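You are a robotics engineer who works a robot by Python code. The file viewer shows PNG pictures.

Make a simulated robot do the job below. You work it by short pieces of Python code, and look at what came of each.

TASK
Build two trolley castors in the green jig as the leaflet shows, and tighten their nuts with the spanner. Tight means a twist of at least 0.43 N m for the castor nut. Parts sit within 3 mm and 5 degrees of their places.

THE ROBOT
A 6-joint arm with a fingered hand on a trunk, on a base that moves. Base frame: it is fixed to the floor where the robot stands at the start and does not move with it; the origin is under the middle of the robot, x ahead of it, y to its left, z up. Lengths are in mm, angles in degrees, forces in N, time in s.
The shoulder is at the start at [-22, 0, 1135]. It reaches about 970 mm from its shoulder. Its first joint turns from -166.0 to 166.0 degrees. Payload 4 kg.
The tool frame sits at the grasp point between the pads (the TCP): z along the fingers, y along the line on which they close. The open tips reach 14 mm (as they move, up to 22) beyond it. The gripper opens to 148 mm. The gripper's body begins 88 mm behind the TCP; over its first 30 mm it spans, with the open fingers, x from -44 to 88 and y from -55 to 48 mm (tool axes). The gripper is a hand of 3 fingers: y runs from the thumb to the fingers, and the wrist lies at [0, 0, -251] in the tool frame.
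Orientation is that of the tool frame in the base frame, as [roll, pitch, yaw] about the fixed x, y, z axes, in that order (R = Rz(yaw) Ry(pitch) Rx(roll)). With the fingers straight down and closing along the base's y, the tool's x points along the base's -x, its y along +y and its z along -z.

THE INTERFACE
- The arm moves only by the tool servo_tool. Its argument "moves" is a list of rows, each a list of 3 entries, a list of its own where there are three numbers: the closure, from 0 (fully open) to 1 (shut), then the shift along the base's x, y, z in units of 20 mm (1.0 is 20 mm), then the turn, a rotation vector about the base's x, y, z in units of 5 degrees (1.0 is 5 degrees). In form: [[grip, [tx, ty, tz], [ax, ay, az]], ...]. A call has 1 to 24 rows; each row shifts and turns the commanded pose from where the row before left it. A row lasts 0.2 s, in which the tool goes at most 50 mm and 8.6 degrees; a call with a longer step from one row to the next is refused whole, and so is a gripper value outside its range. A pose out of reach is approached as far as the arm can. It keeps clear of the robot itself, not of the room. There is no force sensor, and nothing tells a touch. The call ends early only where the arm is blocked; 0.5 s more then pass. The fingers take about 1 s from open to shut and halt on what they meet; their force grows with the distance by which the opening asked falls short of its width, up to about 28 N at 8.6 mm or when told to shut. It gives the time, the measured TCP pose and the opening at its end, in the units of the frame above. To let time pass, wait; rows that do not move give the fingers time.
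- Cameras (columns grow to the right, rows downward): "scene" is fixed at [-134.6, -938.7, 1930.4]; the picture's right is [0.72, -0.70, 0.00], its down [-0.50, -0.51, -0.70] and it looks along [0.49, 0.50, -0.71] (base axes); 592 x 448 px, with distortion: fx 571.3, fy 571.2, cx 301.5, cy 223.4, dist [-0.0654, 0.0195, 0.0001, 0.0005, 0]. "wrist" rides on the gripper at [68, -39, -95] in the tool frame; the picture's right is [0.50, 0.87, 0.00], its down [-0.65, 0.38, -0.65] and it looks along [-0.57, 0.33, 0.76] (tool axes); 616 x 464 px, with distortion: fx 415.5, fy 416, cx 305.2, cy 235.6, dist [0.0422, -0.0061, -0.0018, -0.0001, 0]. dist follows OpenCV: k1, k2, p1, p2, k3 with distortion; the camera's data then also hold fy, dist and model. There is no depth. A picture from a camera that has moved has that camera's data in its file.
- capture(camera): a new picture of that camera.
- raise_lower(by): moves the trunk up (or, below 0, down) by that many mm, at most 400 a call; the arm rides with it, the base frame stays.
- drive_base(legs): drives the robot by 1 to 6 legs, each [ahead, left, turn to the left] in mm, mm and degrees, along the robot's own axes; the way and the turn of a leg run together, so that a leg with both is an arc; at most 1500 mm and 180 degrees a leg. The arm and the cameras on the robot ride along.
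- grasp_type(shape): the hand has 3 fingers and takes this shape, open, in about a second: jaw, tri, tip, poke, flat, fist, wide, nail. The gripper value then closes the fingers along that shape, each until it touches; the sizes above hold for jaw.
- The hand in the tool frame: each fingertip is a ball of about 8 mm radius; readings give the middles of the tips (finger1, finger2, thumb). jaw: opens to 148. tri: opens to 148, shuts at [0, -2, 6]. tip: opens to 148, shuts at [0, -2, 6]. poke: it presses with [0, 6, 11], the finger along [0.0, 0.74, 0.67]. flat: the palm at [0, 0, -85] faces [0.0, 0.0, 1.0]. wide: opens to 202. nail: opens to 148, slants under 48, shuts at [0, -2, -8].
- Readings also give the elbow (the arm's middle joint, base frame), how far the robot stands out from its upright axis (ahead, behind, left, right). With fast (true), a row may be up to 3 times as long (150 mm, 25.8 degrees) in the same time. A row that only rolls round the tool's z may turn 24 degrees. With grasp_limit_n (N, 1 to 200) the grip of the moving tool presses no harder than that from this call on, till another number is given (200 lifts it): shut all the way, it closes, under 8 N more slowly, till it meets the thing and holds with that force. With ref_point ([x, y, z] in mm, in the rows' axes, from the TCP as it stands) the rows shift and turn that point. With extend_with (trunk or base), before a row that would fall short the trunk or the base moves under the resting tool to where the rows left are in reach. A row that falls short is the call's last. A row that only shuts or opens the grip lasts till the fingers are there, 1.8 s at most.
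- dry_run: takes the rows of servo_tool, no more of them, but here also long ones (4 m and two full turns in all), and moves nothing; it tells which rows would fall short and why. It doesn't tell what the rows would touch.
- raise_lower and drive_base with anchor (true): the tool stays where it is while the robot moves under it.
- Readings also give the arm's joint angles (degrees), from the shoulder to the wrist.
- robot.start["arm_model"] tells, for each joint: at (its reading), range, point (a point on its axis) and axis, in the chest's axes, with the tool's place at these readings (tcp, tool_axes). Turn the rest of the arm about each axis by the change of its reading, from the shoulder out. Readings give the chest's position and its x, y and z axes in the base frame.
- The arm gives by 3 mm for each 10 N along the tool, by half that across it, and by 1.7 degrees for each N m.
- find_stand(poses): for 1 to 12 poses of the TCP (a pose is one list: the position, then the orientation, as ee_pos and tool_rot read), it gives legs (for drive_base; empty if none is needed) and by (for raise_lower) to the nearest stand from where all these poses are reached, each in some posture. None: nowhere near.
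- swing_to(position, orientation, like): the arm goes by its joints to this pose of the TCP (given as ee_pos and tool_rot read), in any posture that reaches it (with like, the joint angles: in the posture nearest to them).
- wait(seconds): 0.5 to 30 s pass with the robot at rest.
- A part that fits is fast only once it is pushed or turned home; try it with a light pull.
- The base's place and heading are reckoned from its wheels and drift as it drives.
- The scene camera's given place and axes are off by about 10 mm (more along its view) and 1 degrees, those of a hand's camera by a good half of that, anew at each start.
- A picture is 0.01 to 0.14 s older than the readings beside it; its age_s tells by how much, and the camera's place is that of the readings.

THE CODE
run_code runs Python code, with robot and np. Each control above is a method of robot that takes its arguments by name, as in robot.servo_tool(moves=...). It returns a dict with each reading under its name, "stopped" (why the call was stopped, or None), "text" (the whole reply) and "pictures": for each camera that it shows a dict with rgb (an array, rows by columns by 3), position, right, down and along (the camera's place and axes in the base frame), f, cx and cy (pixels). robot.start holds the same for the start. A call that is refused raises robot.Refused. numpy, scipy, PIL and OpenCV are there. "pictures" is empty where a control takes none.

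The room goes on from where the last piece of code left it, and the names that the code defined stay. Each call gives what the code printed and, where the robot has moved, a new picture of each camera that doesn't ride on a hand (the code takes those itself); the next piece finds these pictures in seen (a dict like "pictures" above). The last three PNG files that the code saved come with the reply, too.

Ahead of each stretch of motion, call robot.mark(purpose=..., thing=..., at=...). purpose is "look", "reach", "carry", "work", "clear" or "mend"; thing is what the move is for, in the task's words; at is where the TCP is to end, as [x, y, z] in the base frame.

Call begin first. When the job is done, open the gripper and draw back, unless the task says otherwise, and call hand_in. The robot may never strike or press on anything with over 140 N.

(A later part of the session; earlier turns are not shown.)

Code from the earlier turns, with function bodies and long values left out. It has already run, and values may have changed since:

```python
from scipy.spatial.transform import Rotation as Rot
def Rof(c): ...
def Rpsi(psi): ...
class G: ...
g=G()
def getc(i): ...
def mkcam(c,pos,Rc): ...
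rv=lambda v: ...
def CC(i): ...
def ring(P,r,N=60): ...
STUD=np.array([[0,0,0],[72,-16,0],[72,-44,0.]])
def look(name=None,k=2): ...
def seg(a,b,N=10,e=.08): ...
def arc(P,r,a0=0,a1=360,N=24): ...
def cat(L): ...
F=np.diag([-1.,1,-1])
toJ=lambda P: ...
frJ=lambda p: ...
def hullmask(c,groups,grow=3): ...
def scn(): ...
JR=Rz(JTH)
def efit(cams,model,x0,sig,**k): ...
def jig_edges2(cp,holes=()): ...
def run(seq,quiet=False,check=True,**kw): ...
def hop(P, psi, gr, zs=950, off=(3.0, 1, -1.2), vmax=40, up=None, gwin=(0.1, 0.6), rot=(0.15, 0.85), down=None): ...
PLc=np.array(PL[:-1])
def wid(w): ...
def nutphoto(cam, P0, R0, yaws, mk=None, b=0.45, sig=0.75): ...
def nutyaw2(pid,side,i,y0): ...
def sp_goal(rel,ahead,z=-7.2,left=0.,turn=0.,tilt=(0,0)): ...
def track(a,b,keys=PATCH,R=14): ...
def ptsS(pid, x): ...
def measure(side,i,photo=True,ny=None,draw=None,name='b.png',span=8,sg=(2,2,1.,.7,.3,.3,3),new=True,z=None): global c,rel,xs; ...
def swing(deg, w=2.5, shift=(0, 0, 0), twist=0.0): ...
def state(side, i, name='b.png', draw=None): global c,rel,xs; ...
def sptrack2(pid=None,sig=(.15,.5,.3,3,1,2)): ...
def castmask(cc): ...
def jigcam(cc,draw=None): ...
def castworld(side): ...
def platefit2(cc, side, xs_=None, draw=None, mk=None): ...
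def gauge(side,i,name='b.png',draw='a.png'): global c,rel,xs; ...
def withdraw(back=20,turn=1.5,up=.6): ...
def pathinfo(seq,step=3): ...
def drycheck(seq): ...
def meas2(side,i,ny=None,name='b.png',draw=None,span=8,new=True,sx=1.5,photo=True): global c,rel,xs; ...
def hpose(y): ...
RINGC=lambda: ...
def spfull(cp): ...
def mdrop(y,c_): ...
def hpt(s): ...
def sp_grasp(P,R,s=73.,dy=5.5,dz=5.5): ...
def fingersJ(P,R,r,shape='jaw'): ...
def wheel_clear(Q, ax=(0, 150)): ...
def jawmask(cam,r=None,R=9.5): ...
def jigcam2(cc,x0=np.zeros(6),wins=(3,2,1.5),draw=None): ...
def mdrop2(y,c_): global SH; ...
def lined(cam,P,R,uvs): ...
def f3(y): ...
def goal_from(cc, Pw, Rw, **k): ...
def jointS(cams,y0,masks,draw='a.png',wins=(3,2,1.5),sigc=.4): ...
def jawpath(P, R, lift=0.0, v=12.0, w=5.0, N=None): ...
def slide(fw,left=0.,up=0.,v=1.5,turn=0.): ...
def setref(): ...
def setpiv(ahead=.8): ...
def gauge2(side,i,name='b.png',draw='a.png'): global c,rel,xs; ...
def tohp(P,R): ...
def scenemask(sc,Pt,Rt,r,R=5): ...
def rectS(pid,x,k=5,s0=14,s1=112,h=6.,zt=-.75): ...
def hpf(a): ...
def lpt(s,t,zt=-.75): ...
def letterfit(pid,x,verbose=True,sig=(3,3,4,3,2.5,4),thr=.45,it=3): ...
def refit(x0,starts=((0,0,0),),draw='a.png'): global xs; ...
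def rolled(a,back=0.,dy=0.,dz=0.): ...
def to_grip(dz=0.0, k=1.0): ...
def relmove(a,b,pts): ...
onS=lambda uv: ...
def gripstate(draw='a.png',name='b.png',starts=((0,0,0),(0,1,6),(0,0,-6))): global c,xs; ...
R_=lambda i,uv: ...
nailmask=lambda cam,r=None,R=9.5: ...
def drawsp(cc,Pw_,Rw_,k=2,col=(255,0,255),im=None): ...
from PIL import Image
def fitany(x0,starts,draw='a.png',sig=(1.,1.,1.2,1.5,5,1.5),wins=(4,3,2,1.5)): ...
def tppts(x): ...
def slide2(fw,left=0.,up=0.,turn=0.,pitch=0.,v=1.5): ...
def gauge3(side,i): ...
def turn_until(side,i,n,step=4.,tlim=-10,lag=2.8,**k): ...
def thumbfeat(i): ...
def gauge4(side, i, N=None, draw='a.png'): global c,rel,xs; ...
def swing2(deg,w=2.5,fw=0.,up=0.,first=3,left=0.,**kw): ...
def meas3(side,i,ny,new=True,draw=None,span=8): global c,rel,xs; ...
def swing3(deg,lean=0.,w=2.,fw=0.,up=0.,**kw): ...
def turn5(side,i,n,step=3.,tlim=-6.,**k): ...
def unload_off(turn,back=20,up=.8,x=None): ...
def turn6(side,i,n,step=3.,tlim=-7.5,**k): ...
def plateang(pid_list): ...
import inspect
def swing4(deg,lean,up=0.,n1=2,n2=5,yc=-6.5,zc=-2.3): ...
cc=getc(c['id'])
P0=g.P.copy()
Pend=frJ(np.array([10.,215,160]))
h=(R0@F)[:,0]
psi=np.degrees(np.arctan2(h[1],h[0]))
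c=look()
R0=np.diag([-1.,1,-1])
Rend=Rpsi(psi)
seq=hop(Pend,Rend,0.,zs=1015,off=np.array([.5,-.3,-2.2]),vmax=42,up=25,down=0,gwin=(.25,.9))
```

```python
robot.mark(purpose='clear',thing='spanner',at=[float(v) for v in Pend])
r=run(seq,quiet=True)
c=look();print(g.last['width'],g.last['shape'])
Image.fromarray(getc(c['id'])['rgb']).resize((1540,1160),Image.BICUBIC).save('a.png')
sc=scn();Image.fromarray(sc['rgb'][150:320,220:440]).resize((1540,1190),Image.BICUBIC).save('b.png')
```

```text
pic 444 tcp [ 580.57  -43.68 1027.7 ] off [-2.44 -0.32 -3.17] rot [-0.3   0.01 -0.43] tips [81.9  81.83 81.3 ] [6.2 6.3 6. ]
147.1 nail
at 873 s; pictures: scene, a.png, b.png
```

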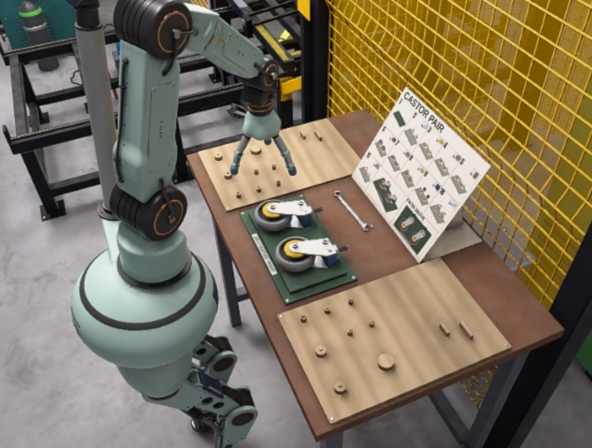

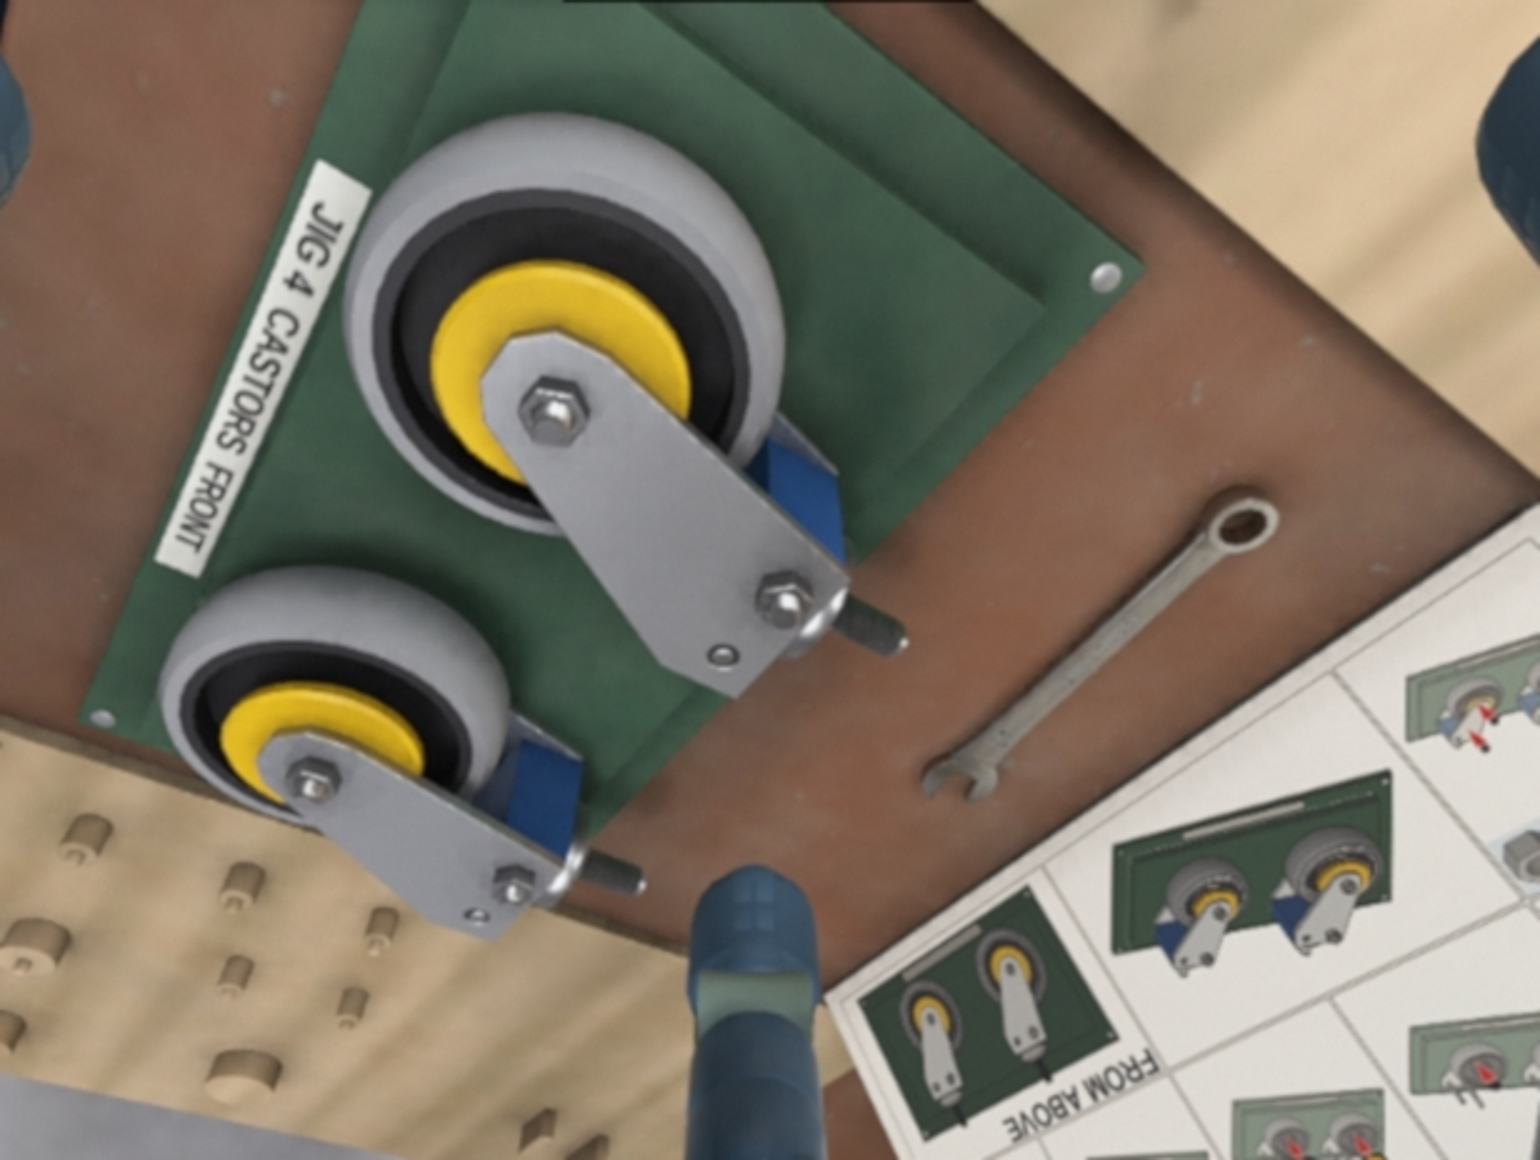

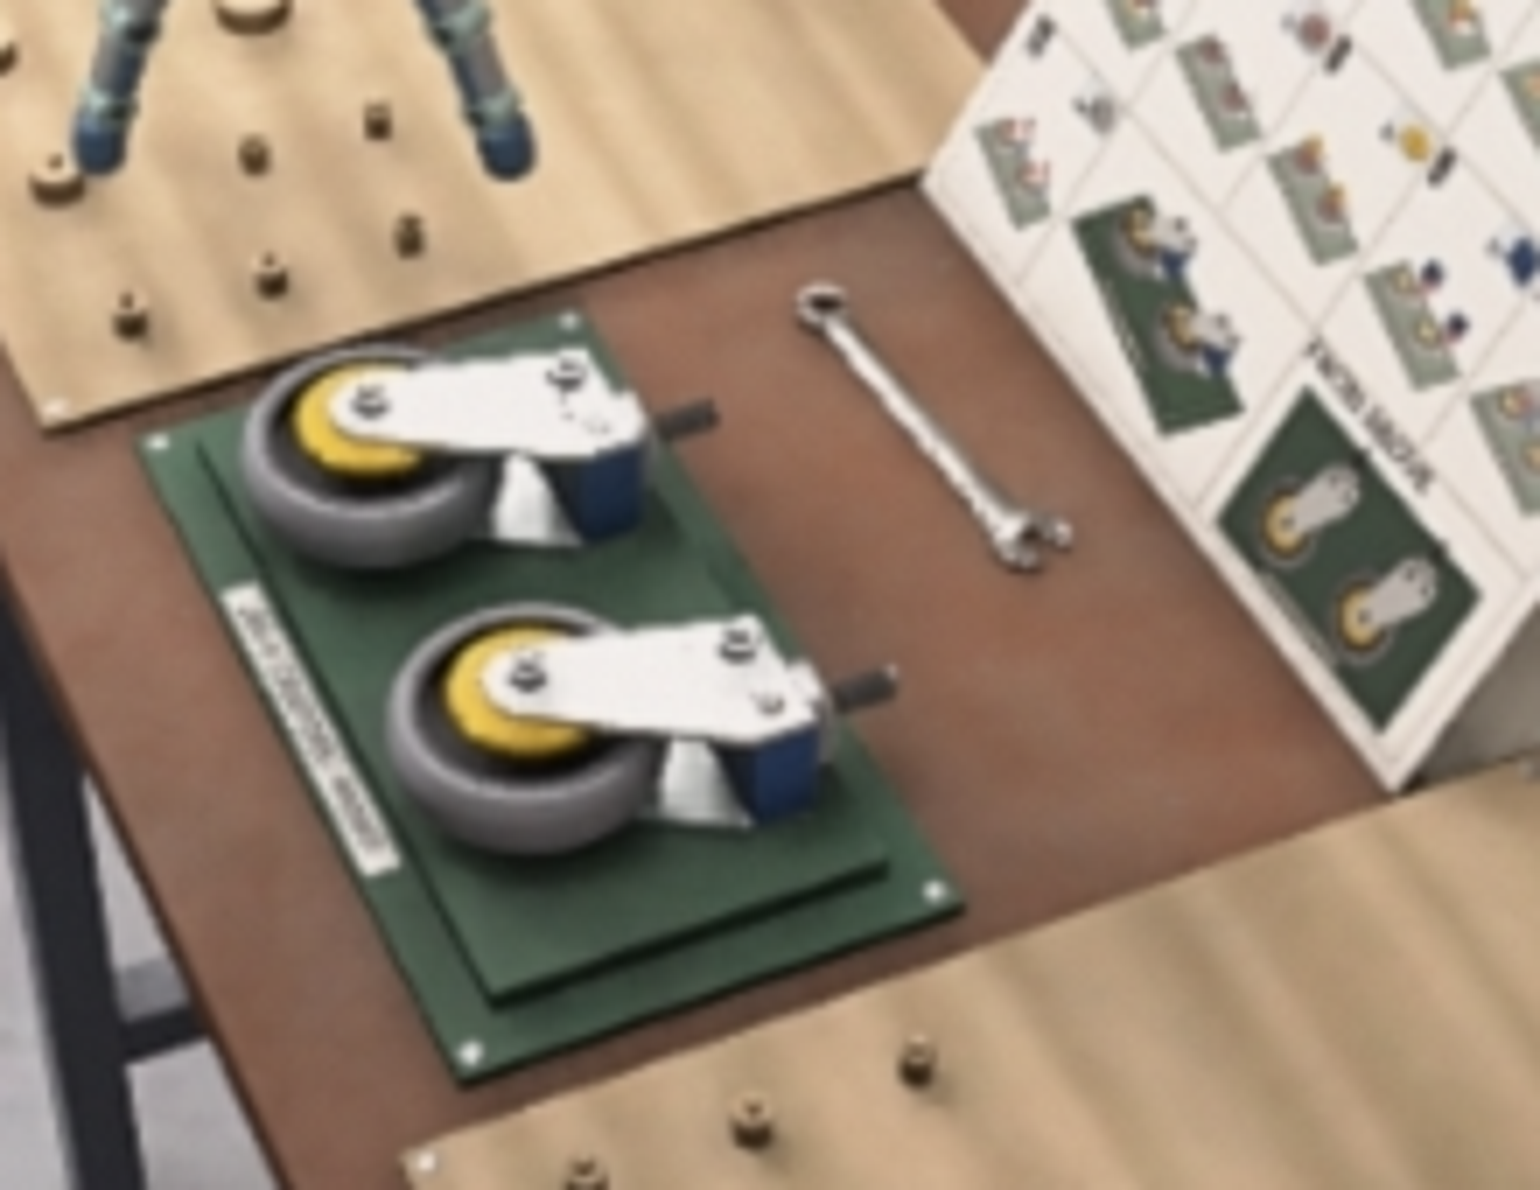

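```python
def regcam(cc,sig,extra=None,draw=None):
    c0=cc;pos0=np.array(cc['position']);Rc0=Rof(cc);mk=castmask(cc)
    if extra is not None: mk=mk|extra
    ctr=frJ(np.array([25.,65,0]))
    def m(x,_):
        Q=rv(x[3:]);c2=mkcam(c0,ctr+Q@(pos0-ctr)+x[:3],Rc0@Q.T);cp=toJ(c2['position']);P,T,ok=jig_edges2(cp);P=P.copy();P[~ok]=cp+[0,0,500]
        return c2,frJ(P),T@JR.T
    x=efit([c0],m,np.zeros(6),sig,wins=(4,3,2,1.5),masks=[mk],draw=draw);return m(x,0)[0]
cw=regcam(CC(444),[2,2,2,.4,.4,.4],draw='a.png');cs=regcam(sc,[2,2,2,.15,.15,.3],extra=None)
def castpose(cams,side,draw=None,sig=(3,3,3,3,3,3)):
    v0=150 if side=='L' else 0;O=np.array([0,v0,50.5]);ctr=np.array([36.,-12,0]);masks=[]
    for cc in cams:
        masks.append(hullmask(cc,[frJ(O+np.vstack([ring(STUD[j]+[0,0,z],r) for z,r in ((0,7.6),(6.5,7.6),(11.4,3.5))])) for j in (0,1)],1))
    def m(d,cc):
        cp=toJ(cc['position'])-O;Lz=[];n=len(PLc)
        if cc['cam']=='wrist' if 'cam' in cc else False: Lz.append(arc(STUD[2],4.5,N=12))
        for j in range(n):
            a,b=np.r_[PLc[j],0],np.r_[PLc[(j+1)%n],0];L=np.linalg.norm(b-a);t=(b-a)/L;nn=np.array([t[1],-t[0],0]);N=max(3,int(L/2.5));e=min(.2,2/L);dz=np.array([0,0,.3]);Lz.append(seg(a-dz,b-dz,N,e))
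            if (cp-a)@nn>25 and np.linalg.norm(cp)<600: Lz.append(seg(a-[0,0,4],b-[0,0,4],N,e))
        p,T=cat(Lz);R=rv([d[4],d[5],d[3]]);return cc,frJ(O+ctr+d[:3]+(p-ctr)@R.T),T@R.T@JR.T
    return efit(cams,m,np.zeros(6),sig,wins=(3,2,1.5,1.2),masks=masks,draw=draw)
dL=castpose([cw,cs],'L','b.png');dR=castpose([cw,cs],'R','c.png')
dLw=castpose([cw],'L');dRw=castpose([cw],'R')
```

```text
efit n 120 med 0.20 in 0.94 x [ 1.17  0.19  1.08 -0.13 -0.42  0.11] sd [0.07 0.05 0.11 0.09 0.09 0.02]
efit n 150 med 0.21 in 0.91 x [-2.45 -1.16  2.25 -0.1  -0.02  0.1 ] sd [0.68 0.77 1.17 0.1  0.12 0.08]
efit n 226 med 0.15 in 0.93 x [ 0.03 -0.29  0.75  0.3   1.77 -0.99] sd [0.06 0.08 0.13 0.08 0.14 0.13]
efit n 245 med 0.21 in 0.89 x [-0.58 -0.26  0.1  -0.69 -0.88 -0.3 ] sd [0.09 0.13 0.1  0.14 0.1  0.11]
efit n 147 med 0.18 in 0.90 x [-0.73  2.07  2.37 -0.08 -0.52  0.45] sd [0.12 0.26 0.43 0.12 0.24 0.21]
efit n 153 med 0.16 in 0.94 x [-1.06  1.3   1.23 -0.43 -0.73 -0.34] sd [0.14 0.74 0.54 0.21 0.18 0.15]
at 873 s; pictures: a.png, b.png, c.png
```

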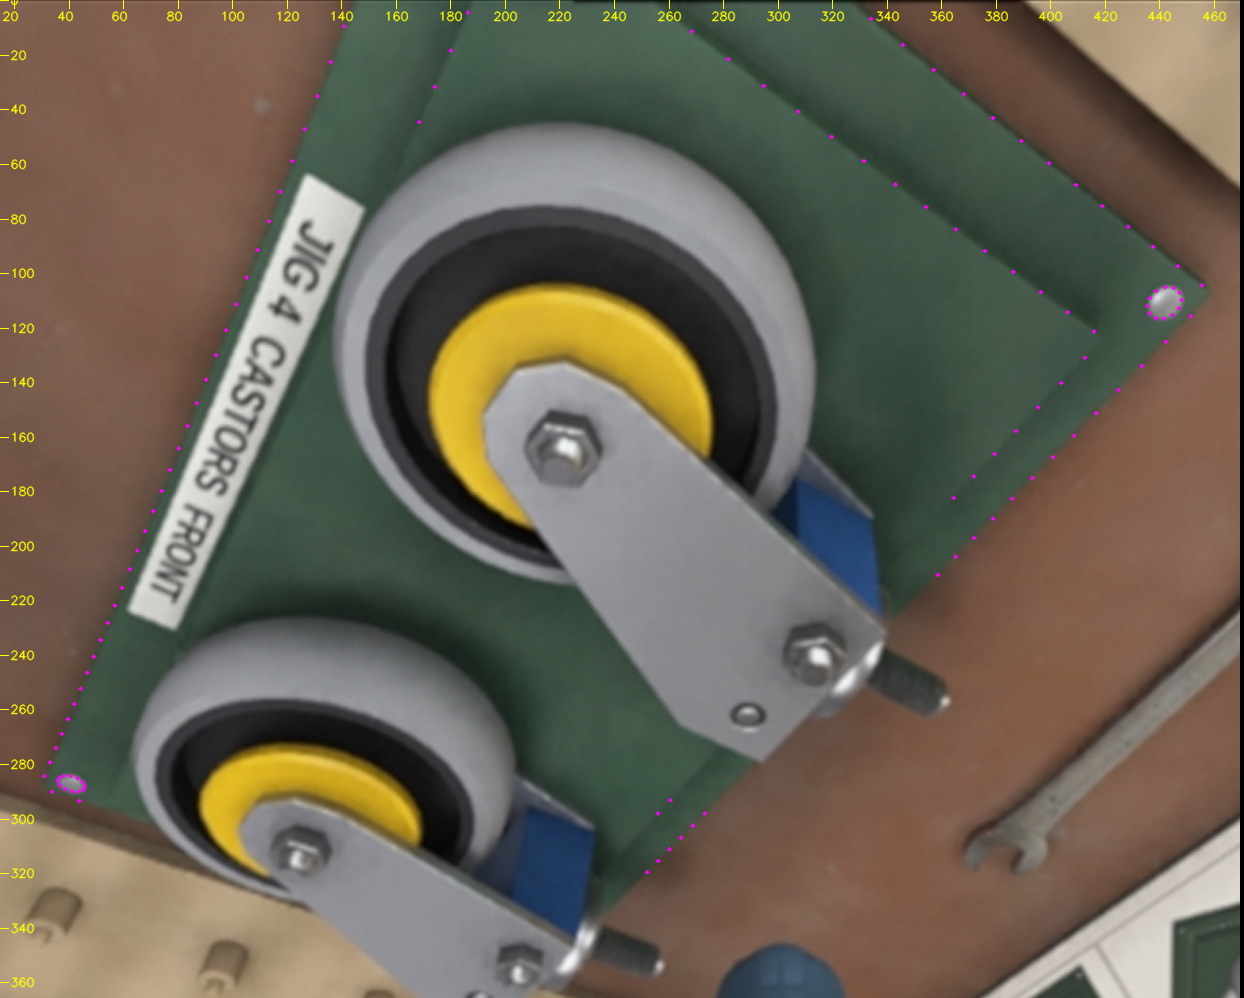

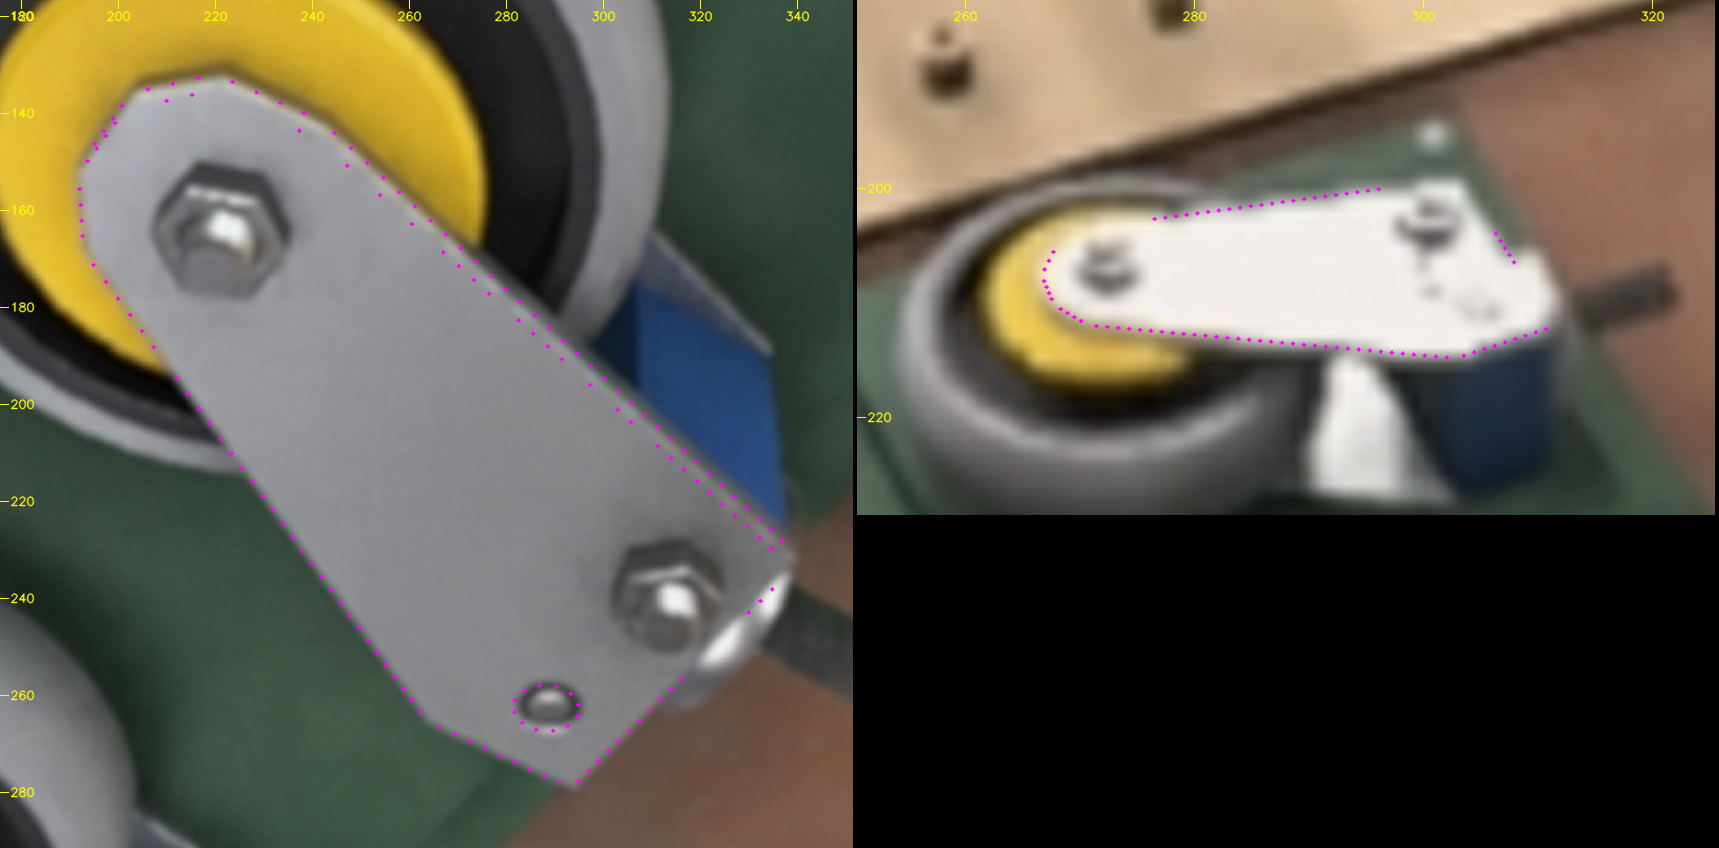

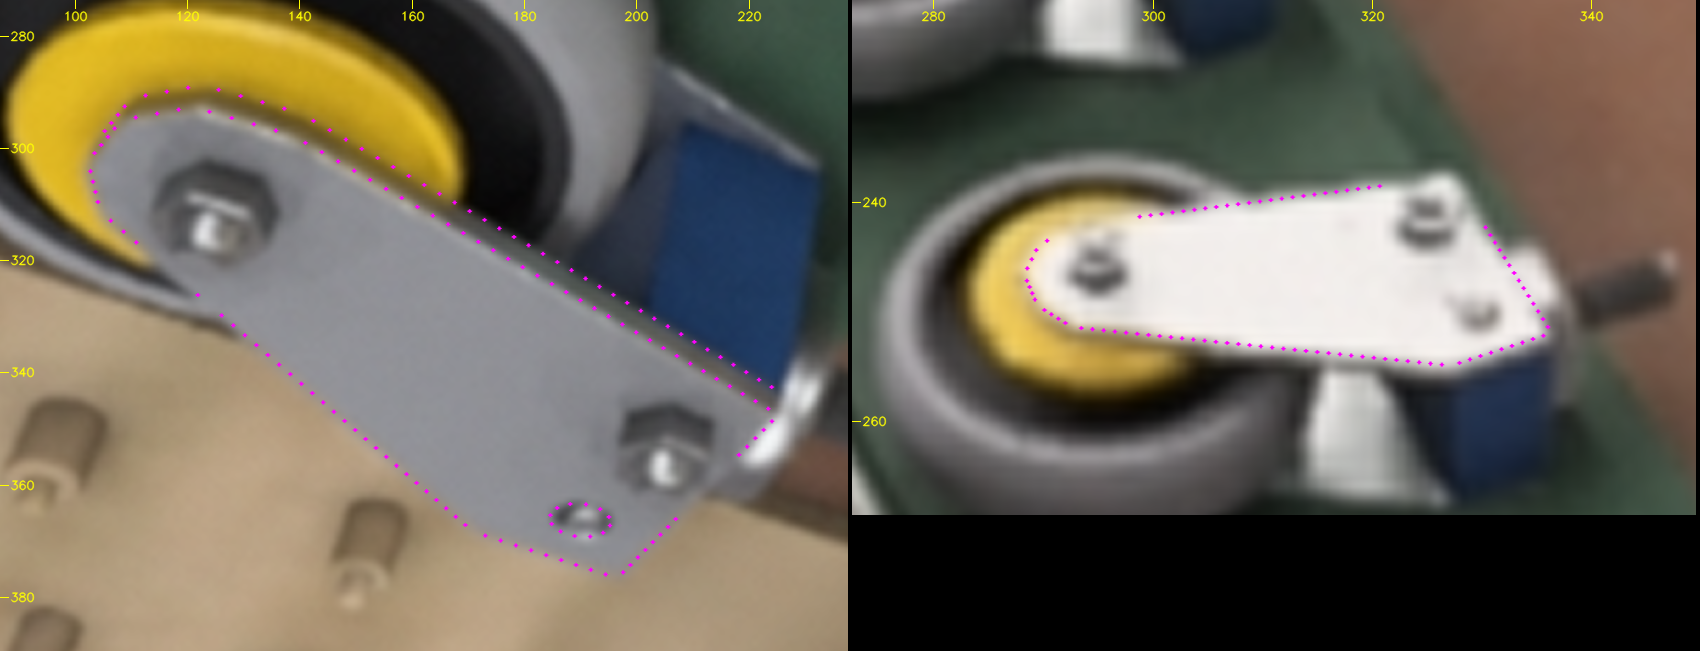

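```python
src=inspect.getsource(castpose).replace('def castpose(cams,side,draw=None,sig=(3,3,3,3,3,3))','def castpose2(cams,side,x0,draw=None,sig=(3,3,3,3,3,3),wins=(2,1.5,1.2))').replace('np.zeros(6),sig,wins=(3,2,1.5,1.2)','x0,sig,wins=wins')
exec(src)
for x0 in (dLw,[0,0.3,.8,0,0,0],[-.5,1,1.5,0,-.5,0]):
    d=castpose2([cw,cs],'L',np.array(x0,float),'b.png');print(g.score)
for s_ in 'LR': d=castpose2([cs],s_,np.zeros(6),sig=(3,3,.01,3,.01,.01))
S=CC('S');a=S['rgb'][170:280,310:400];b=sc['rgb'][170:280,310:400]
Image.fromarray(np.hstack([a,b])).resize((1440,880),Image.BICUBIC).save('a.png')
Image.fromarray(np.hstack([S['rgb'],sc['rgb']])).resize((1776,672),Image.BICUBIC).save('c.png')
```

```text
efit n 227 med 0.18 in 0.86 x [-0.26  0.9   0.33  0.18 -1.09 -0.39] sd [0.09 0.09 0.14 0.08 0.16 0.15]
1696.4315
efit n 226 med 0.15 in 0.93 x [ 0.02 -0.29  0.75  0.3   1.77 -0.99] sd [0.06 0.08 0.13 0.08 0.14 0.13]
1568.9601
efit n 222 med 0.23 in 0.82 x [ 0.05  0.46  0.46  0.48 -1.05  0.58] sd [0.07 0.1  0.15 0.08 0.16 0.14]
1674.0206
efit n 79 med 0.17 in 0.99 x [-0.24  0.49  0.   -0.64  0.   -0.  ] sd [0.27 0.24 0.01 0.41 0.01 0.01]
efit n 91 med 0.15 in 0.96 x [-0.53 -0.42  0.   -1.51  0.   -0.  ] sd [0.21 0.2  0.01 0.32 0.01 0.01]
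at 873 s; pictures: b.png, a.png, c.png
```

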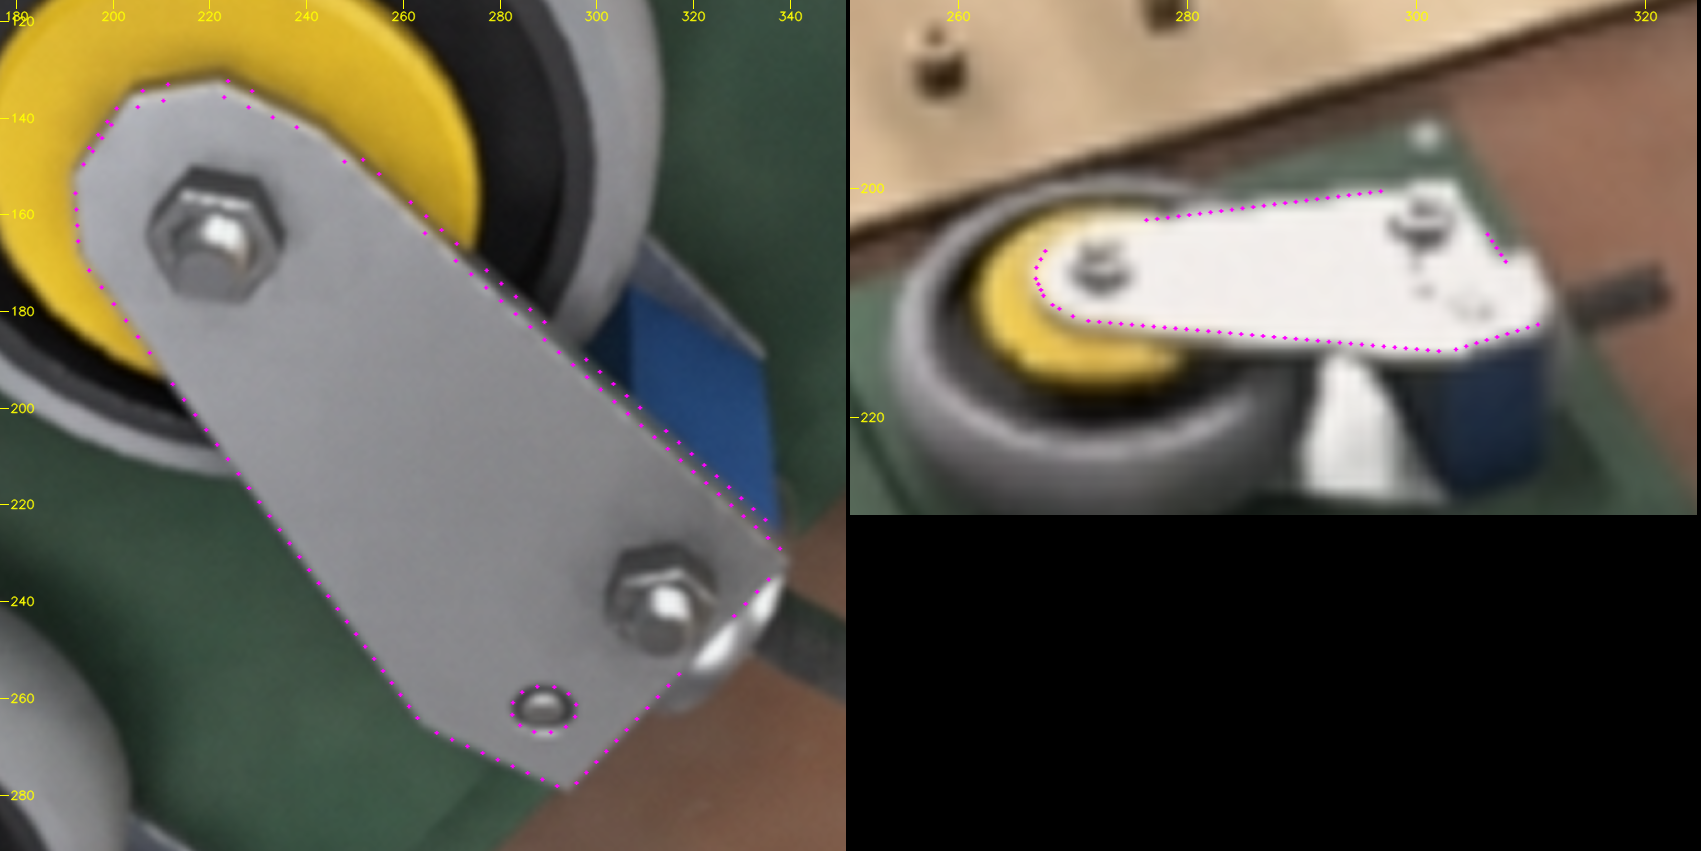

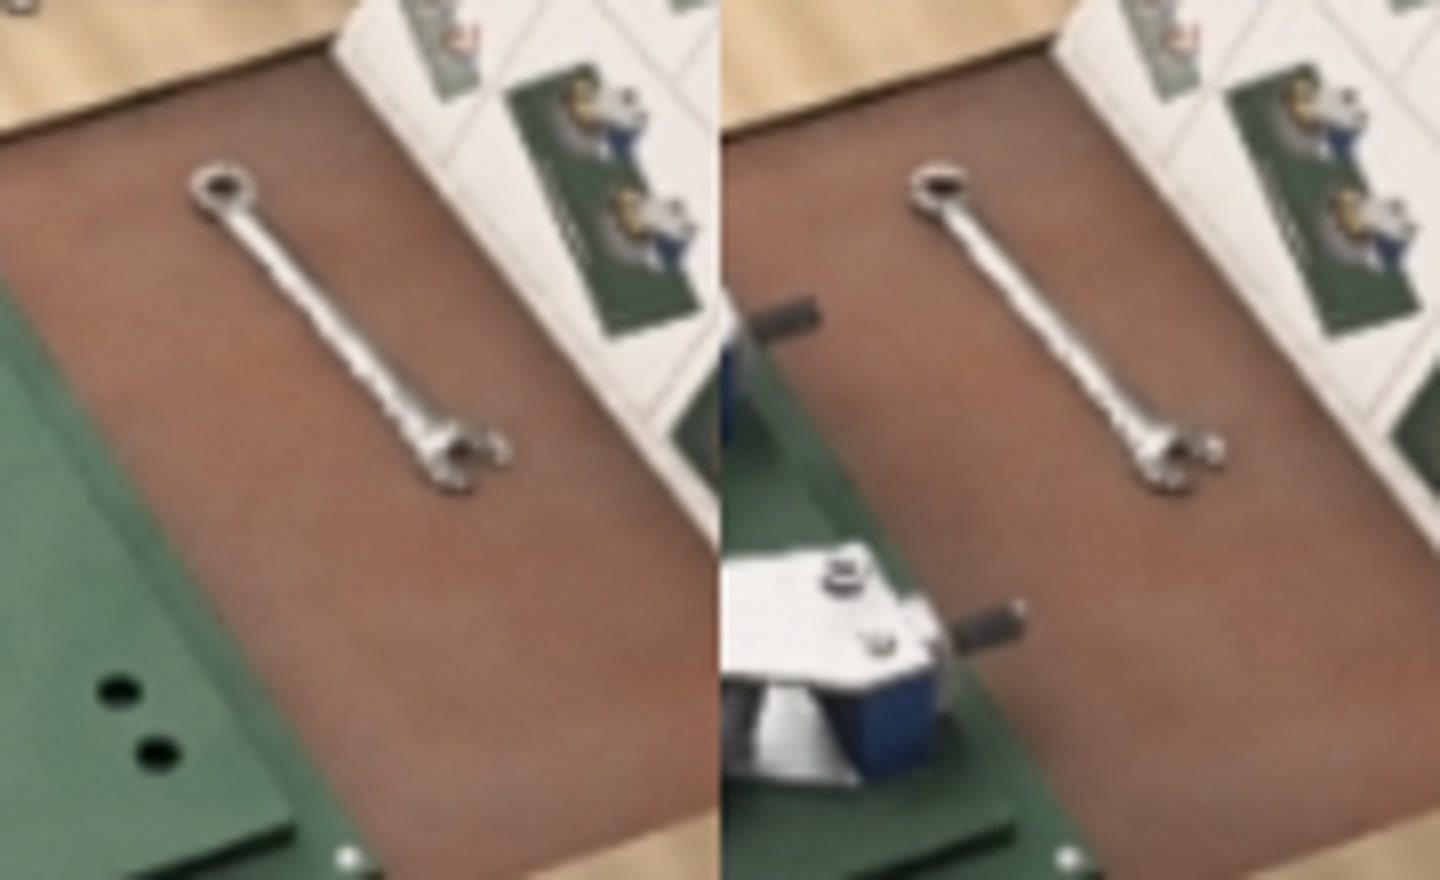

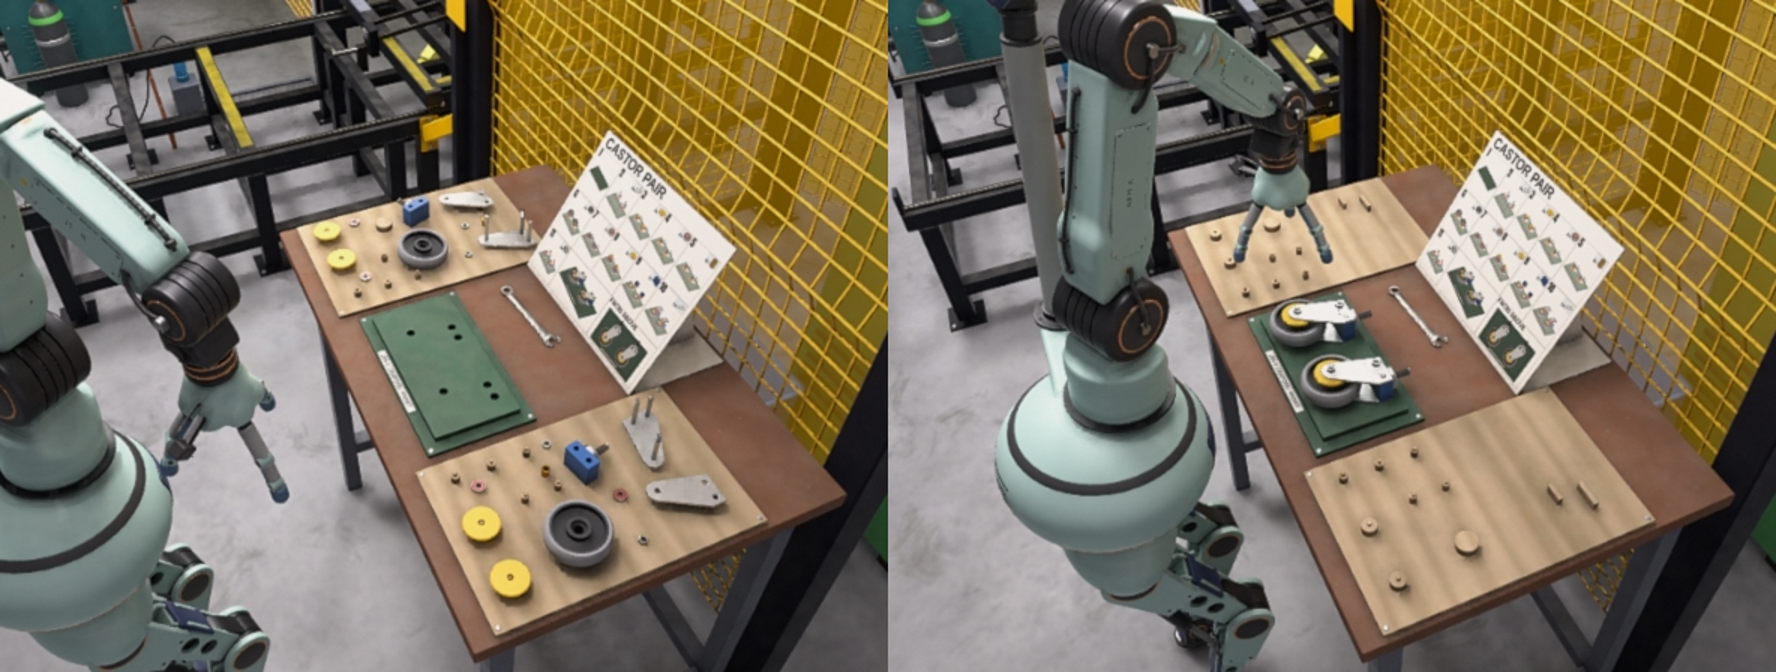

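Request:
hand_in()

```text
Handed in.
```

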